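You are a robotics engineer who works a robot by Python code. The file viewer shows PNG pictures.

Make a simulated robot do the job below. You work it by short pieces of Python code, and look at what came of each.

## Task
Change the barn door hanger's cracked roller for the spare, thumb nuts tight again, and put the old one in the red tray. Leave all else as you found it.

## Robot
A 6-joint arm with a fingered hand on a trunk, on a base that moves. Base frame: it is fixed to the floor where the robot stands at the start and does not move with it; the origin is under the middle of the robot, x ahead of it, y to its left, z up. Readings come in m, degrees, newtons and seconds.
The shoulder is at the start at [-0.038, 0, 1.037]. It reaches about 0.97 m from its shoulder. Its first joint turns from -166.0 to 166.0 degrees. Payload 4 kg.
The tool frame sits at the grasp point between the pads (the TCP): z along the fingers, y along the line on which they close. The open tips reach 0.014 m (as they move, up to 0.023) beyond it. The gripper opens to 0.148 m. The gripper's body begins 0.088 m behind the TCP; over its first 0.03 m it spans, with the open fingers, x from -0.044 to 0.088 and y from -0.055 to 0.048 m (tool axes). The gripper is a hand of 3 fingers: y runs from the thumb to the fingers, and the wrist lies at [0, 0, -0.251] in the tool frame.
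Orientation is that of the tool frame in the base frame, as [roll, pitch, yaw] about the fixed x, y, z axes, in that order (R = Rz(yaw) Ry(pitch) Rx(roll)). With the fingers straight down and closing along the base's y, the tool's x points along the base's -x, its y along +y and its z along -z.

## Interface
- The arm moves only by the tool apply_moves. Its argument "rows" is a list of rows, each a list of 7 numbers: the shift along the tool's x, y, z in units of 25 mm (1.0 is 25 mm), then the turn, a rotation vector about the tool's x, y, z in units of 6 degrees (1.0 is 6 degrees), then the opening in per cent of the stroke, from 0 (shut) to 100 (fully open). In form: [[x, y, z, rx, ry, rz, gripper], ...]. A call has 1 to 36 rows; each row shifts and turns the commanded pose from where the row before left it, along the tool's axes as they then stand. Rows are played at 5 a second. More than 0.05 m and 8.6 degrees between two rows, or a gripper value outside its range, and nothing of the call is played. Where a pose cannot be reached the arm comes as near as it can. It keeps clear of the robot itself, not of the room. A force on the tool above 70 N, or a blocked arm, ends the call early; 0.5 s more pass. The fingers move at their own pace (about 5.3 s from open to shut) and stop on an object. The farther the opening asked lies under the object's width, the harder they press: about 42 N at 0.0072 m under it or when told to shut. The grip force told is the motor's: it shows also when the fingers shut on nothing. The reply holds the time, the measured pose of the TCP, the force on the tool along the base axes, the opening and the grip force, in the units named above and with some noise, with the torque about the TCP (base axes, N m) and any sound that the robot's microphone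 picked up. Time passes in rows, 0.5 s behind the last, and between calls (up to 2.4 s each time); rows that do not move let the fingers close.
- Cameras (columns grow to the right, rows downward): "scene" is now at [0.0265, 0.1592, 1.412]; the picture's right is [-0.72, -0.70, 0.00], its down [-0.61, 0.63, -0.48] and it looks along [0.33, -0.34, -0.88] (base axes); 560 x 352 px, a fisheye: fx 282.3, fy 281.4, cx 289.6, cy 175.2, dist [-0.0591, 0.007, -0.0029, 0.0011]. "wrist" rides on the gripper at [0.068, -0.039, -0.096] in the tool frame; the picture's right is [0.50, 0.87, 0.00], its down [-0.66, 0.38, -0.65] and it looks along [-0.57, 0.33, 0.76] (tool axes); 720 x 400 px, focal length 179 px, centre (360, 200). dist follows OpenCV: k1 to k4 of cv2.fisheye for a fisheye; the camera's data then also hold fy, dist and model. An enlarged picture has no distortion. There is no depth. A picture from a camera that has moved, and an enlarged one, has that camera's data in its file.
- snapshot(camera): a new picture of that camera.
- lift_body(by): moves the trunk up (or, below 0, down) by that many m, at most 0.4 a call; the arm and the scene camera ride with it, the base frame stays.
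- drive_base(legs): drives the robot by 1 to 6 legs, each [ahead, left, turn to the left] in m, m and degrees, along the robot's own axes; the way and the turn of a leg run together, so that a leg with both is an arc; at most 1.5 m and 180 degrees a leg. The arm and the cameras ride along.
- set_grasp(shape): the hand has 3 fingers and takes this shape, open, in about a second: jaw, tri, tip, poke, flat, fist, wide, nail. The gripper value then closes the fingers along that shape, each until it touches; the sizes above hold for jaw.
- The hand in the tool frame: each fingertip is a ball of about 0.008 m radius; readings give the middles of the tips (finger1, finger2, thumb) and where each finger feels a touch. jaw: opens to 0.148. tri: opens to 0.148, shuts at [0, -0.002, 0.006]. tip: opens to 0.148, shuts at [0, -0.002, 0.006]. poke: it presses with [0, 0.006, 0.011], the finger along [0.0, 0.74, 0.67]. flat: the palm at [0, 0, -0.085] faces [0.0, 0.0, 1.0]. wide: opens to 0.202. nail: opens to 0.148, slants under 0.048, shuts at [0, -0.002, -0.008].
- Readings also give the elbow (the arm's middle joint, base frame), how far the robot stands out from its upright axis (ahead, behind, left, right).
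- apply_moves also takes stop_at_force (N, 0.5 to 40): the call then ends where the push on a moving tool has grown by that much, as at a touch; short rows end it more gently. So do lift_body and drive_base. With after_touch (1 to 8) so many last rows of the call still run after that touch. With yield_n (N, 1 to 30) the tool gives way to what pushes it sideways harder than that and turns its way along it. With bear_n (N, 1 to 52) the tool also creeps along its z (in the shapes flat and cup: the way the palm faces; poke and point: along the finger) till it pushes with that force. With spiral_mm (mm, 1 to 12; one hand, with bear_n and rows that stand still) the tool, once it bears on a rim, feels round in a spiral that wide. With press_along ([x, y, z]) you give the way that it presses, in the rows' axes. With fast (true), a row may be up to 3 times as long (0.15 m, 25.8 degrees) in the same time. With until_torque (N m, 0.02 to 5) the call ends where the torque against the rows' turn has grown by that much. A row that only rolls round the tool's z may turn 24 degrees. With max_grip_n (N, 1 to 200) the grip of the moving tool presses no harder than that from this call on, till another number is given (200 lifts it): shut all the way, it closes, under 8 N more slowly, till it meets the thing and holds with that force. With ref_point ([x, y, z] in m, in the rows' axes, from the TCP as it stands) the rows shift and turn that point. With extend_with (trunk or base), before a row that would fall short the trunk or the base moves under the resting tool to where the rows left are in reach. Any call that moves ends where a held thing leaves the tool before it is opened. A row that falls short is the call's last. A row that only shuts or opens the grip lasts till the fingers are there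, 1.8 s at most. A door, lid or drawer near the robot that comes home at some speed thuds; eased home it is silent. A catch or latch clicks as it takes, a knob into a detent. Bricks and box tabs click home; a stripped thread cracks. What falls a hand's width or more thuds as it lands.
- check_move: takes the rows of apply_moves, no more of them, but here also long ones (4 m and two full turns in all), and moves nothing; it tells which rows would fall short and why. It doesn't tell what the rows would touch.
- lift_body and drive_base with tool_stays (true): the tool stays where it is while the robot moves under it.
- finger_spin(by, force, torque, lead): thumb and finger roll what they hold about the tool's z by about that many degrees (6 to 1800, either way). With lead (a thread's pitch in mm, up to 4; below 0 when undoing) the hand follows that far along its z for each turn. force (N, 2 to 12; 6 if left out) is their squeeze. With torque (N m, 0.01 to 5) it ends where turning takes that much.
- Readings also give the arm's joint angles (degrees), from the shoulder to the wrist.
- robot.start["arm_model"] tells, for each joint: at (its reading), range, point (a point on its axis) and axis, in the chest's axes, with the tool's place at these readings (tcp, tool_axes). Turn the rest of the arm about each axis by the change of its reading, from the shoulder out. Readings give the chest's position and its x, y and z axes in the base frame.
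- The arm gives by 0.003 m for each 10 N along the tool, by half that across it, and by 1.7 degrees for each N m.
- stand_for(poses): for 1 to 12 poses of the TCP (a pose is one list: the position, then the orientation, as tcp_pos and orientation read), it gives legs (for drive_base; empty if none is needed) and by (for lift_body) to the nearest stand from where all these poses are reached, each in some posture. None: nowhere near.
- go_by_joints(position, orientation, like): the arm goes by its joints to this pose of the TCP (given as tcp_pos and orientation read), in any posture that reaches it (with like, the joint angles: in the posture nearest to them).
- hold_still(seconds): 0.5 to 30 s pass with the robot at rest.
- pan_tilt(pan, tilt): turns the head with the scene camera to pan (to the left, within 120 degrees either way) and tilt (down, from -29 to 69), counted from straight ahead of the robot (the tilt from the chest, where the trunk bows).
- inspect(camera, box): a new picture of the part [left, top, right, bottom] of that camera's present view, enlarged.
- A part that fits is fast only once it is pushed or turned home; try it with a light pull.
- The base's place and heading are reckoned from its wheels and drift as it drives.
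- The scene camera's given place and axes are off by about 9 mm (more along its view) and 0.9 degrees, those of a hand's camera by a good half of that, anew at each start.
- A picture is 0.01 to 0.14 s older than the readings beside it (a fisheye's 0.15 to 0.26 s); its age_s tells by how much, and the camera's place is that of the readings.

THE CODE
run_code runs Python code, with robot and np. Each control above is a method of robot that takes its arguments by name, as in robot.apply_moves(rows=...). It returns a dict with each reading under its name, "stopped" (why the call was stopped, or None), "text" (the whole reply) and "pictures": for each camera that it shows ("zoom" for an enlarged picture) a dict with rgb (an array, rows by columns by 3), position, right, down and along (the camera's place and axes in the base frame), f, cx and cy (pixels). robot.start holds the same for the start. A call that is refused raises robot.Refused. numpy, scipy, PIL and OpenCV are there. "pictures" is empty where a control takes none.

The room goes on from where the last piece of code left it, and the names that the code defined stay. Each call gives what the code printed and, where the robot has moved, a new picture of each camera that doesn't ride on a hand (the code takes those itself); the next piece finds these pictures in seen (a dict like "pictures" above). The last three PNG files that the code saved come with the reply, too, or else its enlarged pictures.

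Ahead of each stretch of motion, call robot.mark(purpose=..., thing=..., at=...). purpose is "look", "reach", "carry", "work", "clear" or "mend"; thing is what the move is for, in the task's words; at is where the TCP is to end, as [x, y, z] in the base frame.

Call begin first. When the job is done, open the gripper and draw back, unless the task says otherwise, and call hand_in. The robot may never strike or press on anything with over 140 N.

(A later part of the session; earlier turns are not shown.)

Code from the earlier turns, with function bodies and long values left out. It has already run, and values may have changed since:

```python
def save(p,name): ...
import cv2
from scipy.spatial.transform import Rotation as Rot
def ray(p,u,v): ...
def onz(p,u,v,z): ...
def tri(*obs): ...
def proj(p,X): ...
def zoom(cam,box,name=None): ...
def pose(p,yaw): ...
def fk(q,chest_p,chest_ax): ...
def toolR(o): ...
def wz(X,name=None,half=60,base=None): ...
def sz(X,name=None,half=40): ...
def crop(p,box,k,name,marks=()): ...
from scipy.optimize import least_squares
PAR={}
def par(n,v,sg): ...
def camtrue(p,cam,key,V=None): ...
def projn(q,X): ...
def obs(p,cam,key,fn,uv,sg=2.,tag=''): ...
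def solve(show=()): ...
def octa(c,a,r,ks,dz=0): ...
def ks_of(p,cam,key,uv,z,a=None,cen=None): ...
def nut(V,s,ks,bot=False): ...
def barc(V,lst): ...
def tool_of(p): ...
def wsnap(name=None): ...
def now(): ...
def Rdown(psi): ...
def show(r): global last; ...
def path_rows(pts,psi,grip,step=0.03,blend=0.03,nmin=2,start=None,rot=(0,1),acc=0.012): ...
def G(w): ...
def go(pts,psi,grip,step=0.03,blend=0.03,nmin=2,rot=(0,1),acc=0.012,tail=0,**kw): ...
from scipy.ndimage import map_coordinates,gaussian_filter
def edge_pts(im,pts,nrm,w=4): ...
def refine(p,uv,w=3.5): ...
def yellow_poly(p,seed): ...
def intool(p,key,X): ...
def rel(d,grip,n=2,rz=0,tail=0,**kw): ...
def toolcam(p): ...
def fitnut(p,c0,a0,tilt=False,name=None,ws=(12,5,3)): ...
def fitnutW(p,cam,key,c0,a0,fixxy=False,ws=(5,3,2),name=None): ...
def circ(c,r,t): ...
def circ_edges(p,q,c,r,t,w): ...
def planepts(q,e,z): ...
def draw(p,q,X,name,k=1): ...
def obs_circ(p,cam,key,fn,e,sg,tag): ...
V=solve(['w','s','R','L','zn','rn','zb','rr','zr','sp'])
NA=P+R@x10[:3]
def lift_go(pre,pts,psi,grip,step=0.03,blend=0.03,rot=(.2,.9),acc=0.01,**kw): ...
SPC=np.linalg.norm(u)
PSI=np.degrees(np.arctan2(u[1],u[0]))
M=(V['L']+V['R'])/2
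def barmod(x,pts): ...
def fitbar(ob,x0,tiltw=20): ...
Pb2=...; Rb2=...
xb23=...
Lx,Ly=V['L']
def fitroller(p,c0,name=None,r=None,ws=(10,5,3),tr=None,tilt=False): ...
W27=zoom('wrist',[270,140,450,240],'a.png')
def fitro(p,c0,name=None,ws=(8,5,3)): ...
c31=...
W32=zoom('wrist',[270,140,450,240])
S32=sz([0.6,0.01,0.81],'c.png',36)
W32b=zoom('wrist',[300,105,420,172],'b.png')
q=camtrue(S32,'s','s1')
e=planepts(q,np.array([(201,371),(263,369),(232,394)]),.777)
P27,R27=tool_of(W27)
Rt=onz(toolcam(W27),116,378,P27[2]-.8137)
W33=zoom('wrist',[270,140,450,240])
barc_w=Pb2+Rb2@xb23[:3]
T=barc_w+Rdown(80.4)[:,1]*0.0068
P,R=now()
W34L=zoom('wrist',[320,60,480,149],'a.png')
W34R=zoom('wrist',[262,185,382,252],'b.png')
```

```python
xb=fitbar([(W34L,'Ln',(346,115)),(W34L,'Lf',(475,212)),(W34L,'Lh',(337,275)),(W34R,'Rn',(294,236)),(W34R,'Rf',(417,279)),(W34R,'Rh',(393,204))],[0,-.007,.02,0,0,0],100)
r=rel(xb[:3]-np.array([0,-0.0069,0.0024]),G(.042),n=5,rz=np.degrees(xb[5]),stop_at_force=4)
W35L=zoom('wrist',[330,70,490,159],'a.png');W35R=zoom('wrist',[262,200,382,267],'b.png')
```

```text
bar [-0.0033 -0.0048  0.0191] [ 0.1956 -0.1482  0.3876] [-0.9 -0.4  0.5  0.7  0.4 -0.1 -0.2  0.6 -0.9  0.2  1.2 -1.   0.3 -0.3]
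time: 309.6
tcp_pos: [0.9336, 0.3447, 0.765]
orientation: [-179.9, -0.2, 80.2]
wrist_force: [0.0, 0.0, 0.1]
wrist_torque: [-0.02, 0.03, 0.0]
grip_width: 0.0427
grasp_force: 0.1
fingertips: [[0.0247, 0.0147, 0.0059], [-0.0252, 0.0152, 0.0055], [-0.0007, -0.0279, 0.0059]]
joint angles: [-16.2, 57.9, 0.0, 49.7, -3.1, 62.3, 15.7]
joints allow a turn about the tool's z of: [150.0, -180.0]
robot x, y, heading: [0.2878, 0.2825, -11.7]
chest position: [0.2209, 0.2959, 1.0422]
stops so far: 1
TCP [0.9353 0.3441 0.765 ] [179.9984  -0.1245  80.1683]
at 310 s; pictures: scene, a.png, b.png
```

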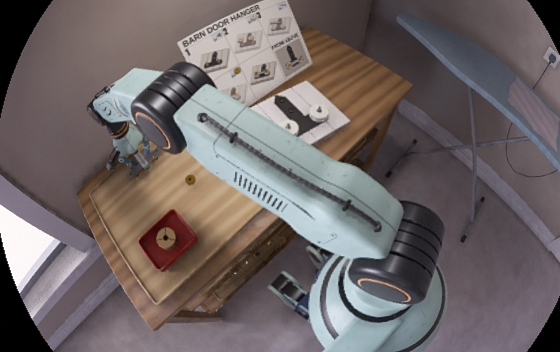

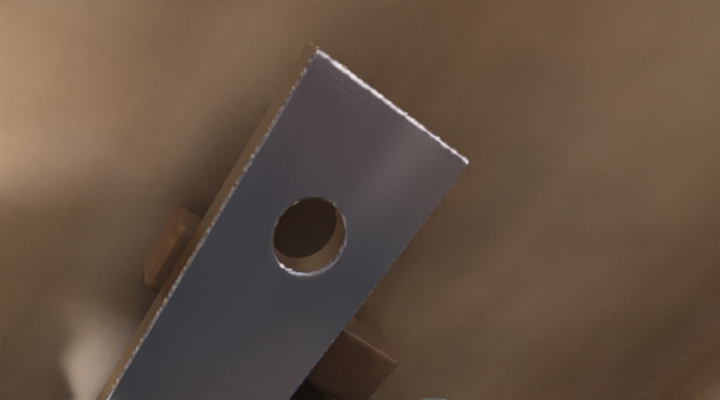

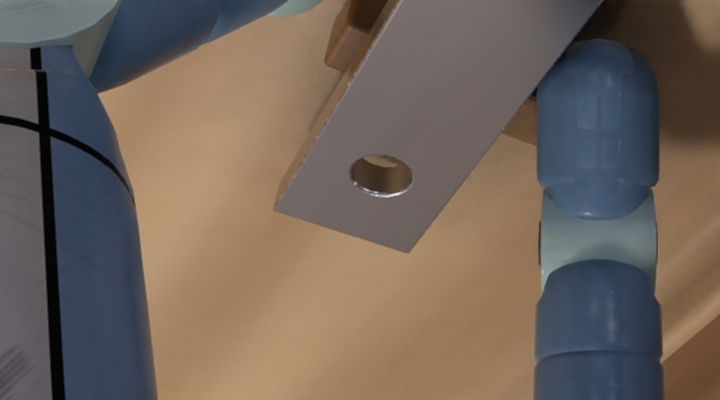

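```python
xb=fitbar([(W35L,'Ln',(319,52)),(W35L,'Lf',(469,163)),(W35L,'Lh',(310,236)),(W35R,'Rn',(276,210)),(W35R,'Rf',(409,253)),(W35R,'Rh',(381,176))],[0,-.007,.002,0,0,0],100)
r=rel([0,0,0],0,n=2,max_grip_n=7)
W36L=zoom('wrist',[330,70,490,159],'a.png');W36R=zoom('wrist',[262,200,382,267],'b.png')
```

```text
bar [-0.0001 -0.0067  0.0032] [-0.0364 -0.2695 -0.4361] [-0.3 -0.5  0.2  0.2 -0.1  0.6 -0.9  0.5 -0.4  0.2  1.5 -0.9 -0.1 -0.5]
time: 311.4
tcp_pos: [0.9338, 0.3446, 0.7647]
orientation: [-179.9, -0.2, 80.2]
wrist_force: [0.5, 0.6, 0.2]
mean force: [0.2, -0.13, 0.28]
wrist_torque: [0.05, 0.03, 0.01]
grip_width: 0.0302
grasp_force: 7.0
fingertips: [[0.0136, 0.0099, 0.0038], [-0.0122, 0.0089, 0.0035], [0.0, -0.0257, 0.0061]]
touch: [[0.0138, 0.0037, 0.0036], [-0.0117, 0.0029, 0.0048], [-0.0003, -0.0208, 0.0061]]
joint angles: [-16.2, 57.9, 0.0, 49.7, -3.1, 62.3, 15.7]
joints allow a turn about the tool's z of: [150.0, -180.0]
robot x, y, heading: [0.2878, 0.2825, -11.7]
chest position: [0.221, 0.2959, 1.0422]
stops so far: 1
TCP [0.9355 0.3439 0.7647] [179.9949  -0.1304  80.1809]
at 311 s; pictures: scene, a.png, b.png
```

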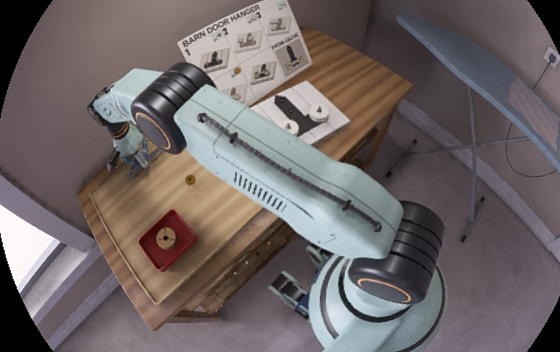

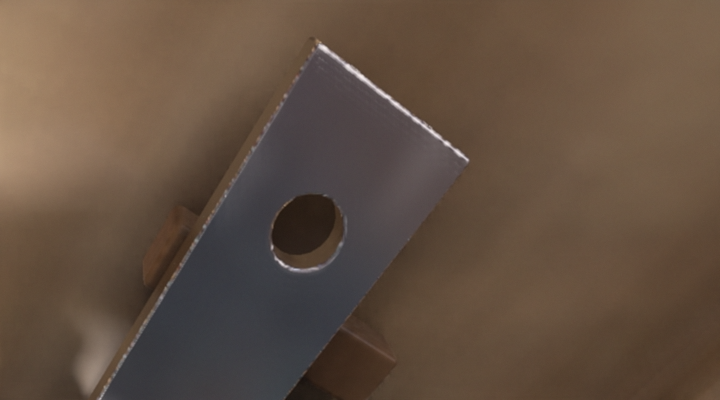

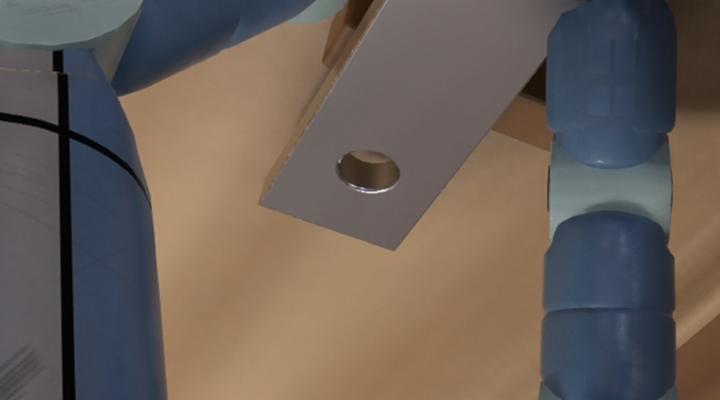

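```python
xb=fitbar([(W36L,'Ln',(319,44)),(W36L,'Lf',(469,160)),(W36L,'Lh',(308,233)),(W36R,'Rn',(261,205)),(W36R,'Rf',(395,250)),(W36R,'Rh',(367,171))],[0,-.007,.002,0,0,0],5)
robot.mark(purpose='carry',thing='tie bar',at=[0.595,-0.0205,0.808])
rows=[[0,0,-h/.025,0,0,0,0] for h in [.001,.002,.003,.003,.003]]
r=robot.apply_moves(rows=rows);show(r)
W37L=zoom('wrist',[330,70,490,159],'a.png');W37R=zoom('wrist',[262,200,382,267],'b.png')
```

```text
bar [ 0.0003 -0.0083  0.0024] [-0.2446 -0.0115  0.3423] [-0.3 -0.   0.4  0.5 -0.4 -0.5 -0.9  0.2 -0.6 -0.2  1.7 -0.  -0.  -0. ]
time: 312.8
tcp_pos: [0.9331, 0.3444, 0.7768]
orientation: [-180.0, -0.2, 80.2]
wrist_force: [0.1, -0.3, -0.7]
wrist_torque: [-0.04, -0.01, 0.0]
grip_width: 0.0297
grasp_force: 7.3
fingertips: [[0.014, 0.0081, 0.004], [-0.0138, 0.0075, 0.0048], [0.0, -0.0276, 0.0059]]
touch: [[0.0144, 0.0011, 0.0055], [-0.0129, 0.0025, 0.0054], [0.0004, -0.0223, 0.0063]]
joint angles: [-16.3, 56.5, 0.0, 50.3, -3.1, 63.0, 15.7]
joints allow a turn about the tool's z of: [150.0, -180.0]
robot x, y, heading: [0.2878, 0.2825, -11.7]
chest position: [0.221, 0.2959, 1.0422]
stops so far: 1
TCP [0.9335 0.3441 0.7775] [179.9398  -0.0913  80.2139]
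at 313 s; pictures: scene, a.png, b.png
```

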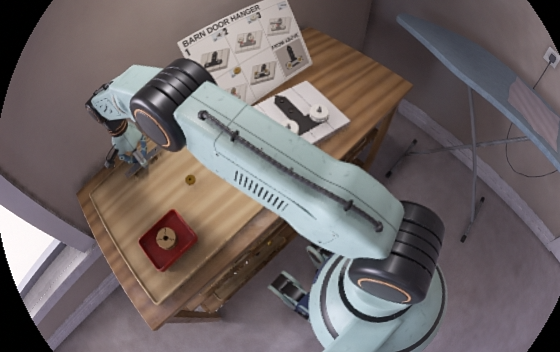

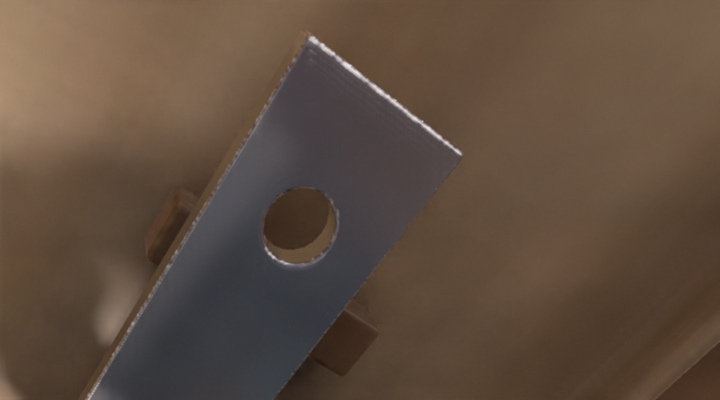

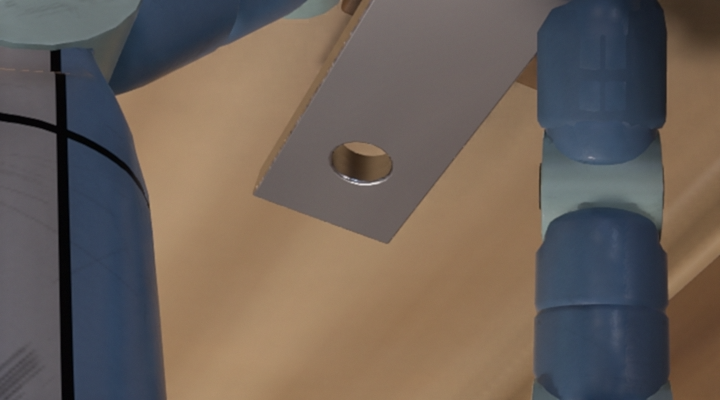

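```python
xb=fitbar([(W37L,'Ln',(311,37)),(W37L,'Lf',(462,154)),(W37L,'Lh',(301,226)),(W37R,'Rn',(254,195)),(W37R,'Rf',(388,243)),(W37R,'Rh',(361,163))],[0,-.007,.002,0,0,0],5)
psi=PSI+np.degrees(xb[5]);T=np.r_[M,0]-Rdown(psi)@np.r_[xb[:2],0];print(psi,T)
robot.mark(purpose='carry',thing='tie bar',at=[T[0],T[1],0.808])
P,R=now()
r=go([(P[0],P[1],0.815),(0.68,0.26,0.855),(T[0],T[1],0.86),(T[0],T[1],0.829)],psi,0,step=0.028,blend=0.08,rot=(.2,.9),acc=0.006)
W38L=zoom('wrist',[330,70,490,159],'a.png');W38R=zoom('wrist',[262,190,382,257],'b.png');S38=sz([0.585,-0.02,0.81],'c.png',36)
```

```text
bar [ 0.0004 -0.0095  0.0035] [-1.402   0.0491  0.5272] [-0.  -0.3  0.2  0.6 -0.4 -0.2 -0.2  0.5 -0.5 -0.   0.9 -0.5 -0.1  0. ]
69.10599086696004 [ 0.5965 -0.0214  0.    ]
26 rows
time: 318.5
tcp_pos: [0.5959, -0.0219, 0.8303]
orientation: [-179.8, 0.1, 69.4]
wrist_force: [0.1, 0.7, -0.6]
wrist_torque: [0.02, -0.01, 0.01]
grip_width: 0.0299
grasp_force: 7.5
fingertips: [[0.0158, 0.0078, 0.0037], [-0.0138, 0.0075, 0.0048], [0.0, -0.0276, 0.0059]]
touch: [[0.0156, 0.0019, 0.0052], [-0.0137, 0.0016, 0.0054], [0.0001, -0.0217, 0.0054]]
joint angles: [31.3, 22.7, 0.0, 111.9, 8.8, 36.8, -28.8]
joints allow a turn about the tool's z of: [200.0, -140.0]
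robot x, y, heading: [0.2878, 0.2825, -11.7]
chest position: [0.221, 0.2959, 1.0422]
stops so far: 1
TCP [ 0.5957 -0.0215  0.8296] [-179.906     0.2966   69.2647]
at 318 s; pictures: scene, a.png, b.png, c.png
```

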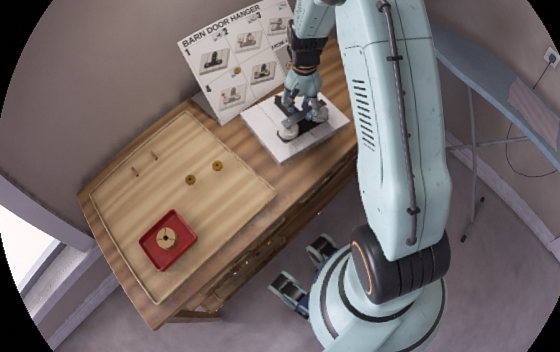

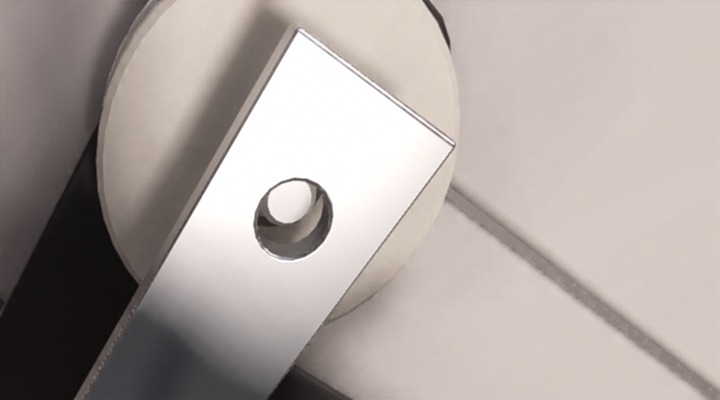

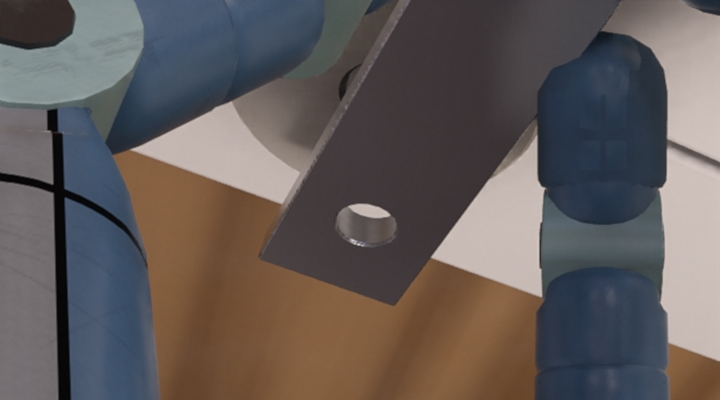

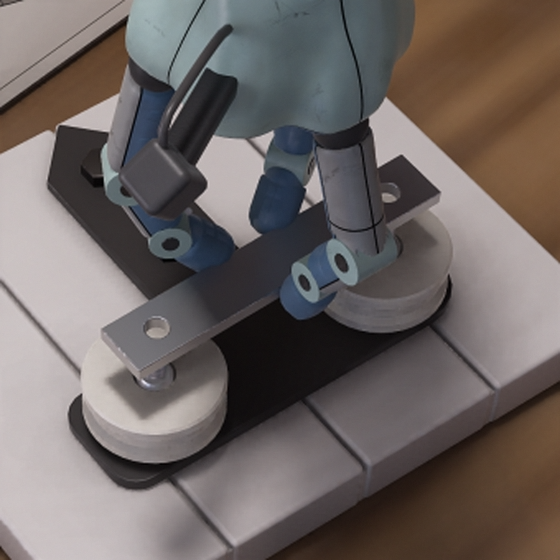

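```python
xb=fitbar([(W38L,'Ln',(299,28)),(W38L,'Lf',(455,146)),(W38L,'Lh',(293,219)),(W38R,'Rn',(261,258)),(W38R,'Rf',(396,304)),(W38R,'Rh',(366,225))],[0,-.009,.003,0,0,0],5)
H=barmod(xb,[(SPC/2,0,.006),(-SPC/2,0,.006)]);print('holes (bottom)',H)
P,R=now();print('by pose',R.T@(np.r_[V['L'],.8137]-P),R.T@(np.r_[V['R'],.8137]-P))
zt=P[2]-.8137
sL=onz(toolcam(W38L),290,202,zt);print('L stud',sL)
cL=fitroller(W38L,R.T@(np.r_[V['L'],.7963]-P),'a.png',r=.0279,tr=np.r_[np.arange(-150,-40,4.),np.arange(30,150,4.)],ws=(9,5,3))
cRr=fitroller(W38R,R.T@(np.r_[V['R'],.7973]-P),'b.png',r=.0271,tr=np.r_[np.arange(-158,-120,2.),np.arange(85,105,2.)],ws=(7,5,3))
q=camtrue(S38,'s','s1');zb_=P[2]-xb[2];print('scene holes',onz(q,156,328,zb_),onz(q,388,192,zb_),V['L'],V['R'])
```

```text
bar [ 0.0005 -0.0098  0.0031] [-1.6516  0.2225 -0.6482] [-0.3  0.6  0.3 -1.4  0.1  1.  -0.3  0.1 -1.2  0.4  1.2 -0.7 -0.1  0. ]
holes (bottom) [[ 0.0553 -0.0102  0.0089]
 [-0.0542 -0.009   0.0093]]
by pose [ 0.0555 -0.0081  0.0156] [-0.054  -0.0094  0.0162]
L stud [ 0.0548 -0.0082  0.0159]
roller top in tool [ 0.0551 -0.0082  0.0328] inliers 0.82
roller top in tool [-0.051  -0.011   0.0294] inliers 0.93
scene holes [0.6067 0.0341 0.8264] [ 0.5688 -0.0696  0.8264] [0.6078 0.0332] [ 0.5678 -0.0687]
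at 318 s; pictures: a.png, b.png
```

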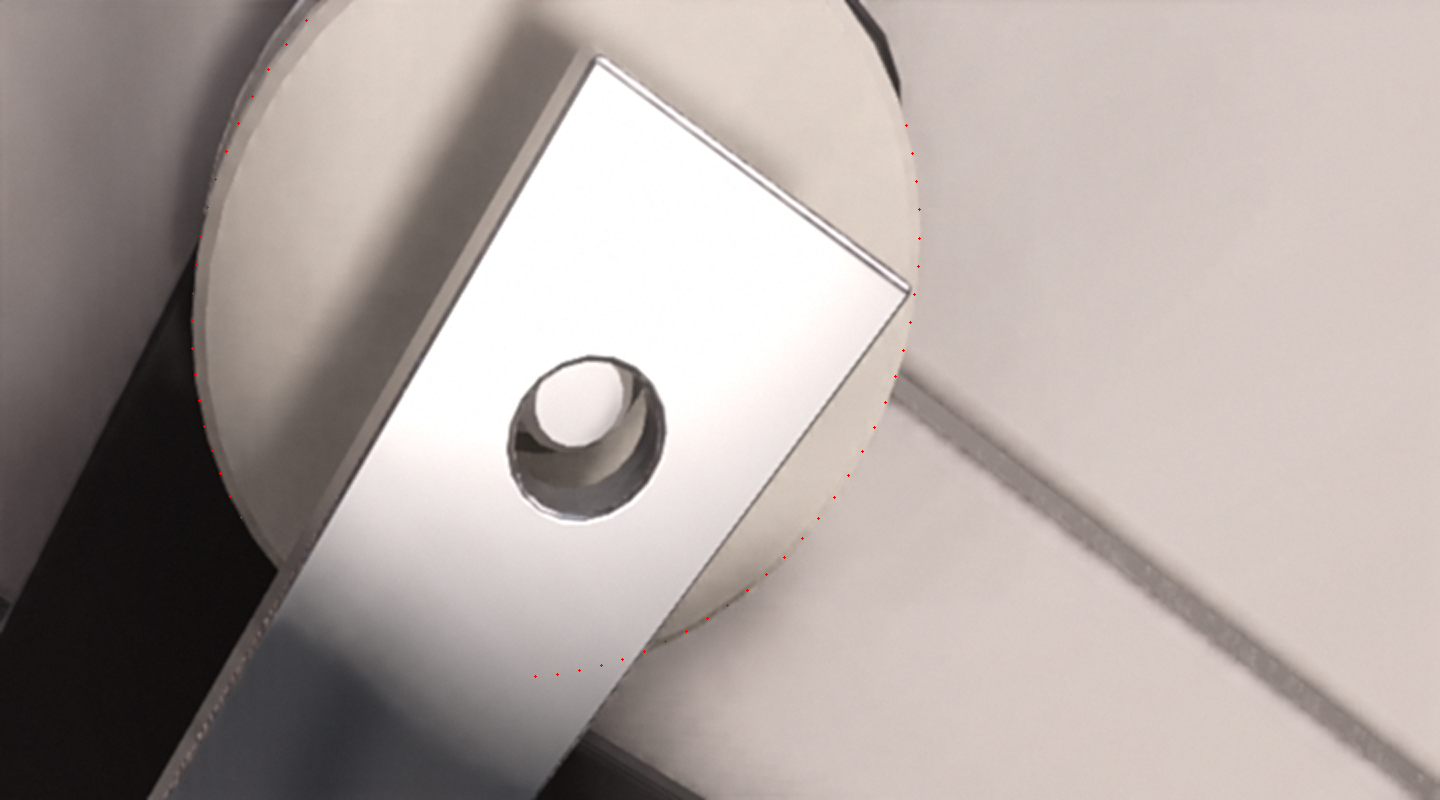

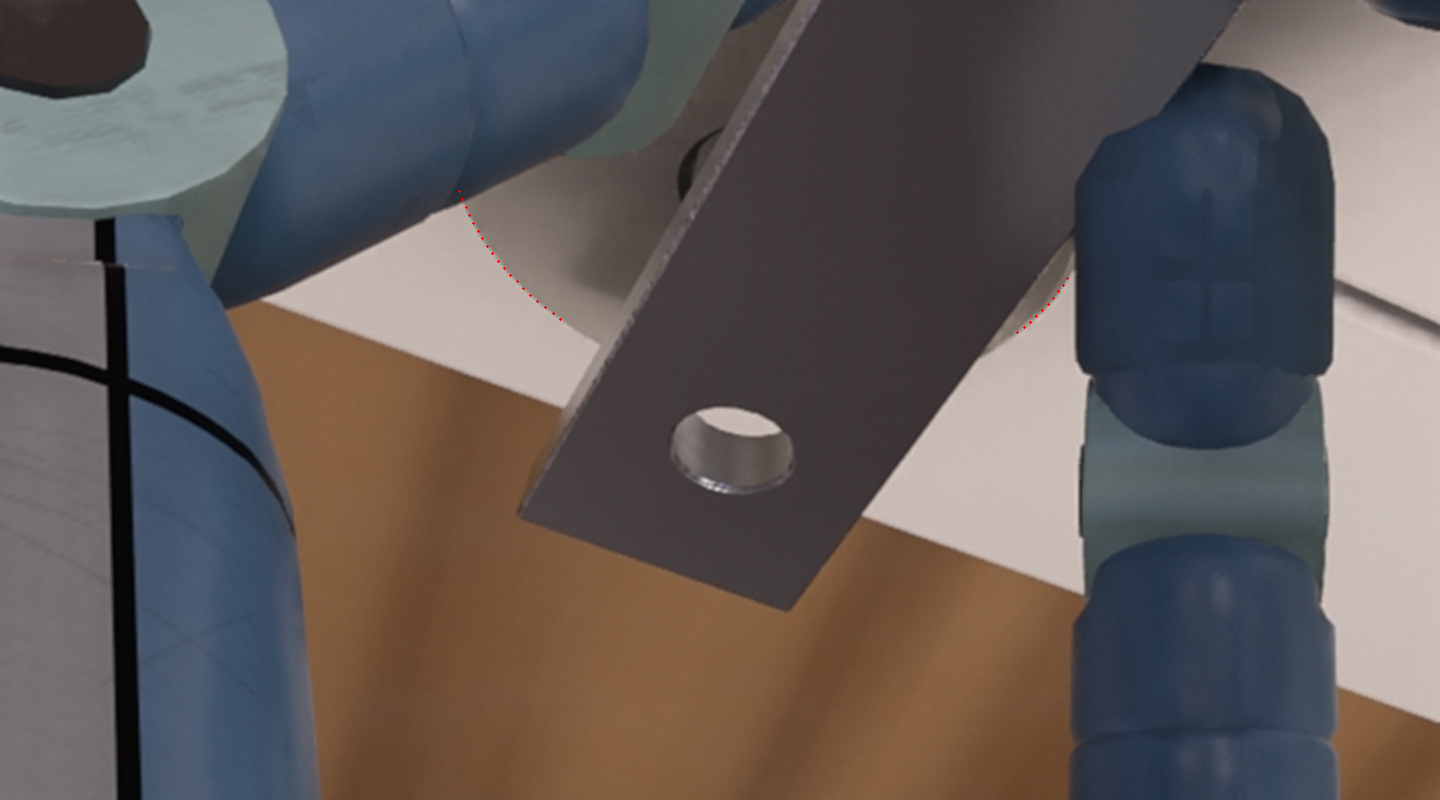

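```python
r=rel([-0.0004,0.0006,0.0045],0,n=3,rz=1.45)
W39L=zoom('wrist',[330,70,490,159],'a.png');W39R=zoom('wrist',[262,190,382,257],'b.png');S39=sz([0.585,-0.02,0.81],'c.png',36)
P,R=now();print('by pose',R.T@(np.r_[V['L'],.8137]-P),R.T@(np.r_[V['R'],.8137]-P))
cL=fitroller(W39L,R.T@(np.r_[V['L'],.7963]-P),None,r=.0279,tr=np.r_[np.arange(-150,-40,4.),np.arange(30,150,4.)],ws=(9,5,3))
cRr=fitroller(W39R,R.T@(np.r_[V['R'],.7973]-P),None,r=.0276,tr=np.r_[np.arange(-158,-120,2.),np.arange(85,105,2.)],ws=(7,5,3))
```

```text
time: 319.4
tcp_pos: [0.5968, -0.0214, 0.8253]
orientation: [-179.9, 0.2, 67.9]
wrist_force: [0.4, -0.8, -1.4]
wrist_torque: [-0.02, 0.0, -0.02]
grip_width: 0.0299
grasp_force: 6.9
fingertips: [[0.0158, 0.0078, 0.0037], [-0.0138, 0.0075, 0.0048], [0.0, -0.0276, 0.0059]]
touch: [[0.0151, 0.0023, 0.0049], [-0.013, 0.0019, 0.0047], [0.0001, -0.022, 0.0061]]
joint angles: [31.3, 23.3, 0.0, 111.9, 8.9, 36.2, -27.5]
joints allow a turn about the tool's z of: [200.0, -140.0]
robot x, y, heading: [0.2878, 0.2825, -11.7]
chest position: [0.221, 0.2958, 1.0422]
stops so far: 1
TCP [ 0.5974 -0.0219  0.8256] [-179.92      0.2342   67.9796]
by pose [ 0.055  -0.011   0.0117] [-0.0545 -0.0099  0.0122]
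roller top in tool [ 0.0553 -0.0099  0.0277] inliers 0.8
roller top in tool [-0.0537 -0.0091  0.0273] inliers 0.97
at 319 s; pictures: scene, a.png, b.png, c.png
```

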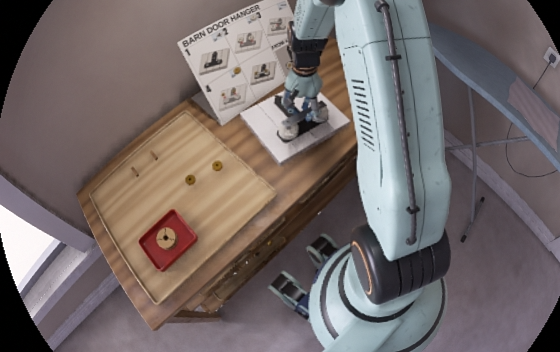

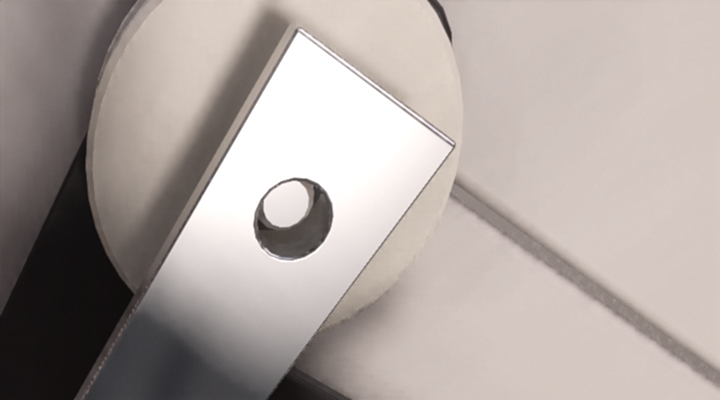

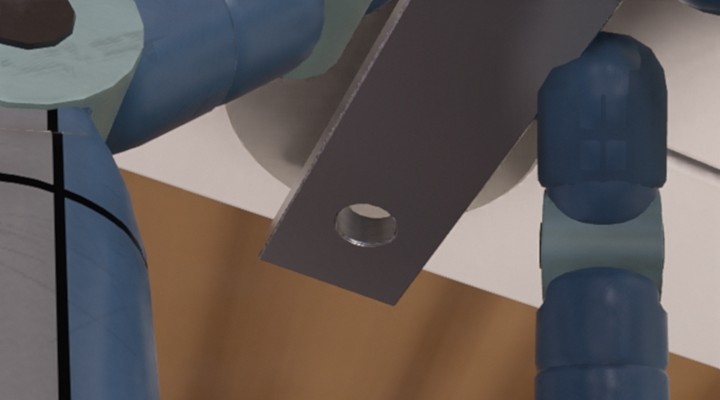

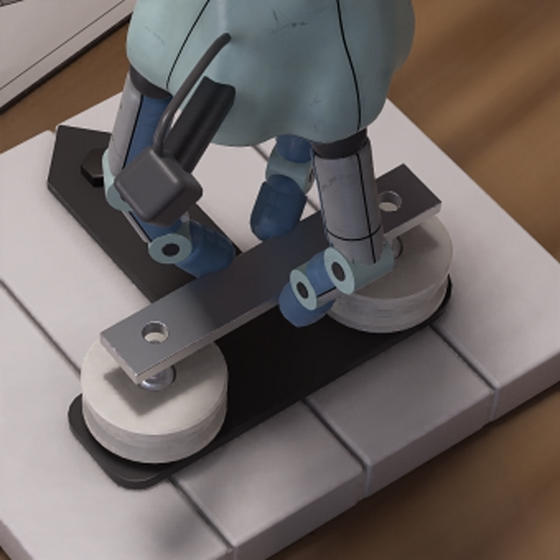

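```python
r=rel([0,0,0.0205],0,n=14,stop_at_force=3)
W40L=zoom('wrist',[330,70,490,159],'a.png');W40R=zoom('wrist',[262,190,382,257],'b.png');S40=sz([0.585,-0.02,0.81],'c.png',36)
```

```text
time: 322.7
tcp_pos: [0.5972, -0.0218, 0.8076]
orientation: [-179.8, 0.2, 67.9]
wrist_force: [-0.2, -0.4, -0.4]
wrist_torque: [0.02, 0.0, -0.01]
grip_width: 0.0303
grasp_force: 6.8
fingertips: [[0.0158, 0.0078, 0.0037], [-0.0138, 0.0075, 0.0048], [0.0, -0.0276, 0.0059]]
touch: [[0.0149, 0.0018, 0.0053], [-0.0128, 0.0026, 0.0051], [0.0, -0.0223, 0.0058]]
joint angles: [31.1, 25.3, 0.0, 111.9, 9.3, 34.2, -27.8]
joints allow a turn about the tool's z of: [200.0, -140.0]
robot x, y, heading: [0.2878, 0.2825, -11.7]
chest position: [0.221, 0.2959, 1.0421]
stops so far: 1
stopped in row 14: the force on the tool changed by as much as was asked; the commanded pose now lies on the row's line, as far along as the tool got
TCP [ 0.597  -0.0221  0.8087] [-179.8287    0.1841   67.953 ]
at 323 s; pictures: scene, a.png, b.png, c.png
```

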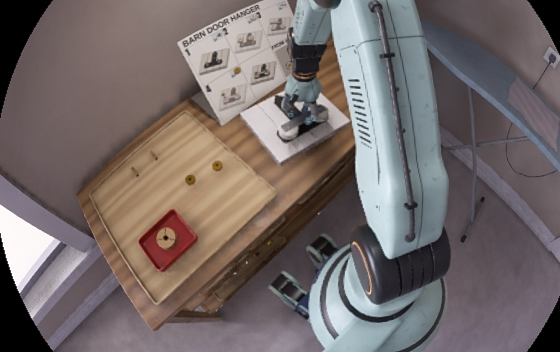

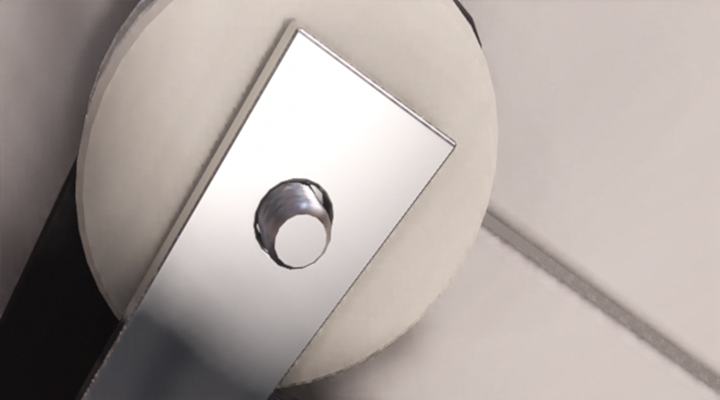

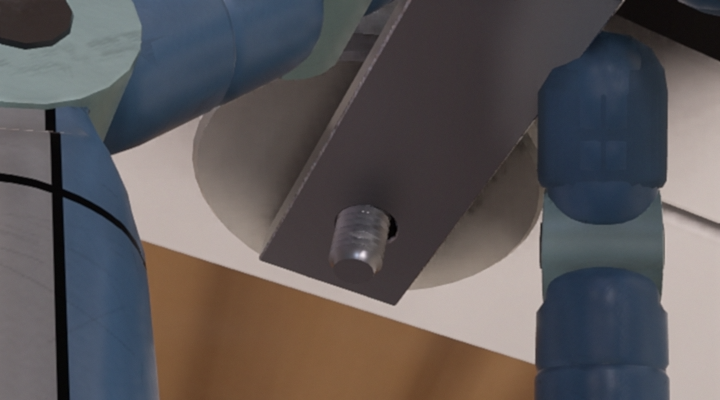

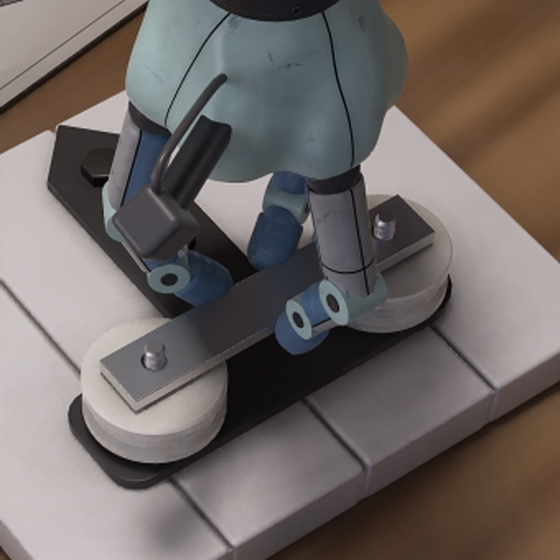

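```python
robot.mark(purpose='clear',thing='tie bar',at=[0.597,-0.022,0.86])
r=rel([0,0,0],G(.046),n=1)
robot.mark(purpose='reach',thing='right thumb nut',at=[NA[0],NA[1],0.761])
P,R=now()
r=go([(P[0],P[1],0.87),(NA[0],NA[1],0.86),(NA[0],NA[1],0.779)],136,G(.046),step=0.035,blend=0.04,rot=(.25,.9),acc=0.009)
W41=zoom('wrist',[300,140,420,207]);P,R=now()
x41=fitnut(W41,R.T@(NA-P),np.radians(112.9),name='a.png',ws=(18,10,5,3))
```

```text
time: 323.8
tcp_pos: [0.597, -0.0215, 0.8073]
orientation: [-179.8, 0.2, 67.9]
wrist_force: [0.1, -0.1, 0.3]
mean force: [-0.15, -0.16, -0.02]
wrist_torque: [-0.01, -0.01, 0.02]
grip_width: 0.0456
grasp_force: 0.0
fingertips: [[0.027, 0.0153, 0.0058], [-0.0258, 0.0144, 0.0064], [0.0004, -0.0306, 0.0049]]
joint angles: [31.1, 25.3, 0.0, 112.0, 9.3, 34.1, -27.8]
joints allow a turn about the tool's z of: [200.0, -140.0]
robot x, y, heading: [0.2878, 0.2825, -11.7]
chest position: [0.221, 0.2959, 1.0422]
stops so far: 1
TCP [ 0.5967 -0.0219  0.8083] [-179.8555    0.1959   67.9569]
15 rows
time: 327.3
tcp_pos: [0.7204, 0.2221, 0.7777]
orientation: [179.9, 0.0, 135.7]
wrist_force: [0.4, -0.1, 0.3]
wrist_torque: [0.03, 0.01, -0.03]
grip_width: 0.0459
grasp_force: 0.0
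fingertips: [[0.027, 0.0153, 0.0058], [-0.0274, 0.0148, 0.0053], [0.0004, -0.0306, 0.0049]]
joint angles: [-3.4, 28.1, 0.0, 110.5, -1.0, 30.8, -53.0]
joints allow a turn about the tool's z of: [220.0, -120.0]
robot x, y, heading: [0.2878, 0.2825, -11.7]
chest position: [0.2209, 0.2958, 1.0422]
stops so far: 1
TCP [0.7205 0.2234 0.7769] [179.9562   0.0819 135.6589]
nut top in tool [ 0.0014 -0.0008  0.0185] ang [112.5096   0.      -0.    ] rms 0.17
at 327 s; pictures: scene, a.png
```

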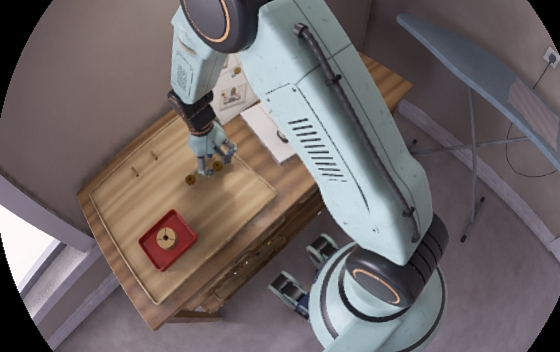

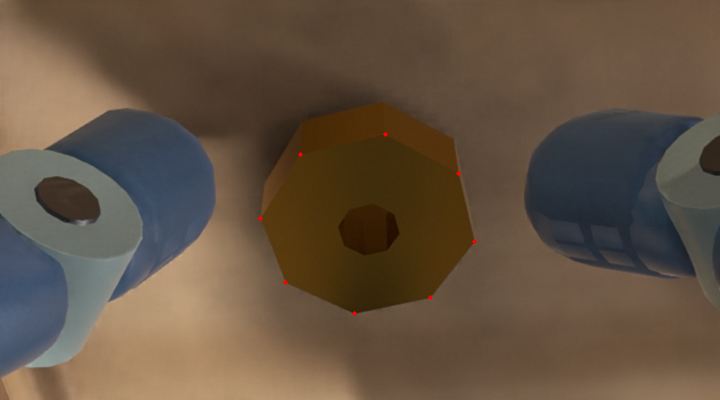

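```python
def fitheld(p,x0,name=None):
    # fit the top face and the bore's rim, robustly against the fingers that hide some edges
    q=toolcam(p);x=np.array(x0,float);rn=PAR['rn'][0][0];im=gaussian_filter(p['rgb'].astype(float),(.7,.7,0))
    blue=cv2.dilate((im[...,2]>im[...,0]+8).astype('uint8'),np.ones((15,15),'uint8'))
    def segs(x):
        Rm=Rot.from_rotvec([x[4],x[5],0]).as_matrix();S=[]
        for rad in (rn,RH):
            o=octa([0,0,0],x[3],rad,range(9))@Rm.T+x[:3];S+=[(o[i],o[i+1]) for i in range(8)]
        o=octa([0,0,0],x[3],rn,range(9),PAR['hn'][0][0]);m=(o[:-1]+o[1:])/2;o=o@Rm.T+x[:3]
        S+=[(o[i],o[i+1]) for i in range(8)]
        return np.array(S),np.r_[np.ones(16,bool),(m[:,:2]@[.866,-.5])>.009]
    for w in (9,5,3,2):
        S,vis=segs(x);E=[];I=[]
        for i in np.where(vis)[0]:
            a,b=projn(q,S[i]);L_=np.linalg.norm(b-a);t=(b-a)/L_;ss=np.linspace(.15,.85,max(3,int(L_/6)));c=a+ss[:,None]*(b-a)
            c=c[blue[np.clip(c[:,1].astype(int),0,399),c[:,0].astype(int)]==0]
            if len(c): e,st=edge_pts(im,c,[np.array([-t[1],t[0]])]*len(c),w);E+=list(e);I+=[i]*len(c)
        E=np.array(E);I=np.array(I)
        def f(x):
            S,_=segs(x);a=projn(q,S[I,0]);b=projn(q,S[I,1]);t=(b-a)/np.linalg.norm(b-a,axis=1)[:,None]
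            return np.r_[t[:,0]*(E-a)[:,1]-t[:,1]*(E-a)[:,0],x[4:]*10]
        rr=least_squares(f,x,loss='soft_l1' if w>3 else 'cauchy',f_scale=.7,x_scale=[.001]*3+[.05]*3);x=rr.x
    print('held nut',x[:3],np.degrees(x[3:]),'inl',(abs(rr.fun)<1).mean().round(2),len(E))
    if name: S,vis=segs(x);draw(p,q,np.concatenate([np.linspace(a,b,6) for a,b in S[vis]]),name,2)
    return x
print('bore',np.linalg.norm(planepts(toolcam(W41),np.array([(338,226),(399,232)]),x41[2])[:,:2]-x41[:2],axis=1))
RH=0.0043
r=rel(x41[:3]-np.array([0,0,0.0016]),G(.037),n=5,stop_at_force=3)
W42=zoom('wrist',[300,152,420,219]);x42=fitnut(W42,[0,0,.0016],x41[3],name='a.png')
if np.linalg.norm(x42[:2])<.002 and x42[2]<.003:
    r=rel([0,0,0],0,n=2,max_grip_n=10)
    W43=zoom('wrist',[300,152,420,219]);x43=fitheld(W43,x42,'b.png')
```

```text
bore [0.0043 0.0042]
time: 328.7
tcp_pos: [0.7174, 0.2235, 0.7612]
orientation: [179.9, -0.1, 135.7]
wrist_force: [0.3, -0.2, 0.7]
wrist_torque: [-0.02, 0.02, 0.03]
grip_width: 0.0365
grasp_force: 0.0
fingertips: [[0.0231, 0.013, 0.0056], [-0.0228, 0.012, 0.0067], [-0.0002, -0.0261, 0.0059]]
joint angles: [-3.3, 30.1, 0.0, 110.6, -1.1, 28.7, -53.0]
joints allow a turn about the tool's z of: [220.0, -120.0]
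robot x, y, heading: [0.2878, 0.2825, -11.7]
chest position: [0.221, 0.2959, 1.0422]
stops so far: 1
TCP [0.7201 0.2211 0.7615] [179.864    0.0802 135.5941]
nut top in tool [ 0.001  -0.      0.0016] ang [112.412   0.     -0.   ] rms 0.25
time: 330.1
tcp_pos: [0.7174, 0.2235, 0.7611]
orientation: [179.9, -0.1, 135.7]
wrist_force: [0.7, 0.1, 0.0]
mean force: [-0.05, 0.06, 0.38]
wrist_torque: [-0.01, 0.0, -0.03]
grip_width: 0.0246
grasp_force: 9.6
fingertips: [[0.0173, 0.0106, 0.0054], [-0.0162, 0.0098, 0.0053], [0.0001, -0.02, 0.0063]]
touch: [[0.0125, 0.0061, 0.0057], [-0.0131, 0.0055, 0.0067], [0.0005, -0.0149, 0.006]]
joint angles: [-3.3, 30.1, 0.0, 110.6, -1.1, 28.7, -53.0]
joints allow a turn about the tool's z of: [220.0, -120.0]
robot x, y, heading: [0.2878, 0.2825, -11.7]
chest position: [0.221, 0.2959, 1.0422]
stops so far: 1
TCP [0.7201 0.2211 0.7615] [179.8642   0.083  135.5918]
held nut [ 0.0008 -0.0008  0.0012] [112.3296  -0.9246  -0.4285] inl 1.0 114
at 330 s; pictures: scene, a.png, b.png
```

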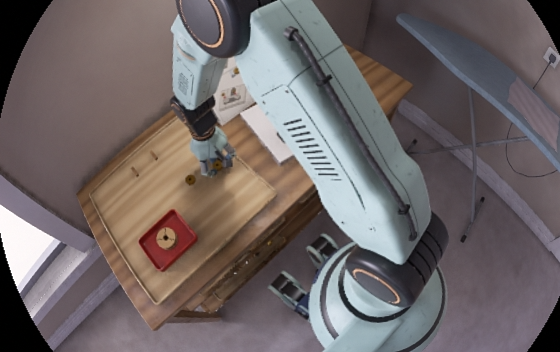

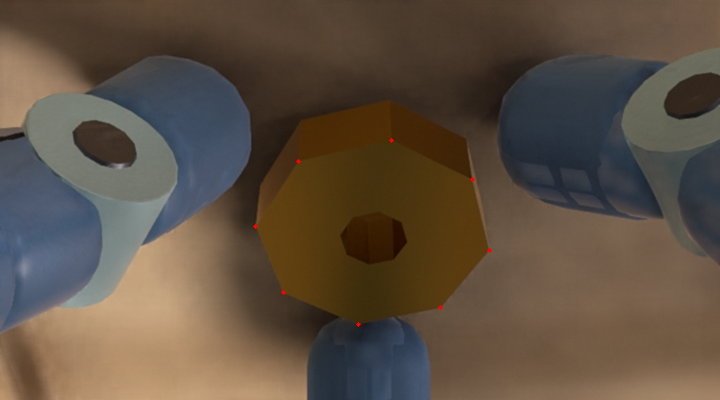

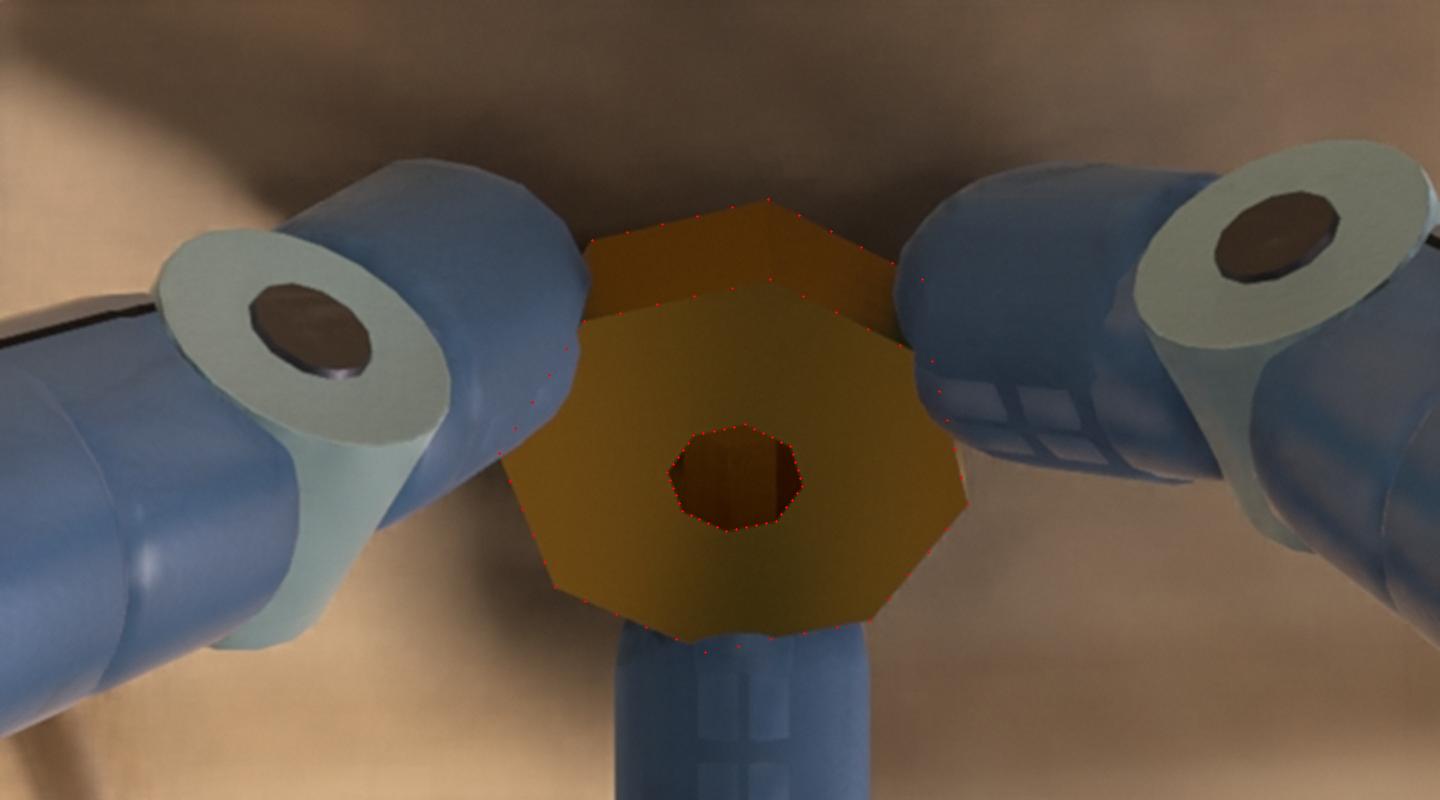

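```python
Rx,Ry=V['R']
robot.mark(purpose='carry',thing='right thumb nut',at=[Rx,Ry,0.826])
T=np.r_[V['R'],0]-Rdown(181)@np.r_[x43[:2],0]
r=lift_go([.002],[0.875,(T[0],T[1],0.875),(T[0],T[1],0.846)],181,0,acc=0.009)
W44=zoom('wrist',[300,143,420,210]);x44=fitheld(W44,x43,'a.png');S44=sz([0.57,-0.067,0.82],'c.png',36)
W44b=zoom('wrist',[300,110,420,177],'b.png')
```

```text
20 rows
time: 334.5
tcp_pos: [0.5669, -0.0663, 0.8467]
orientation: [179.9, -0.1, -178.7]
wrist_force: [0.3, -0.1, -0.7]
wrist_torque: [0.03, 0.04, 0.0]
grip_width: 0.0246
grasp_force: 10.1
fingertips: [[0.0167, 0.0095, 0.0062], [-0.0174, 0.0089, 0.0055], [0.0001, -0.02, 0.0063]]
touch: [[0.0128, 0.0058, 0.0059], [-0.014, 0.0048, 0.0059], [0.0001, -0.0151, 0.0059]]
joint angles: [38.2, 22.8, 0.0, 108.9, 9.9, 40.6, -148.1]
joints allow a turn about the tool's z of: [320.0, -20.0]
robot x, y, heading: [0.2878, 0.2825, -11.7]
chest position: [0.2209, 0.2959, 1.0422]
stops so far: 1
TCP [ 0.5679 -0.067   0.8475] [ 179.8636   -0.0068 -178.6973]
held nut [ 0.0008 -0.001   0.0012] [111.8683  -0.9286  -0.2927] inl 0.95 115
at 335 s; pictures: scene, a.png, c.png, b.png
```

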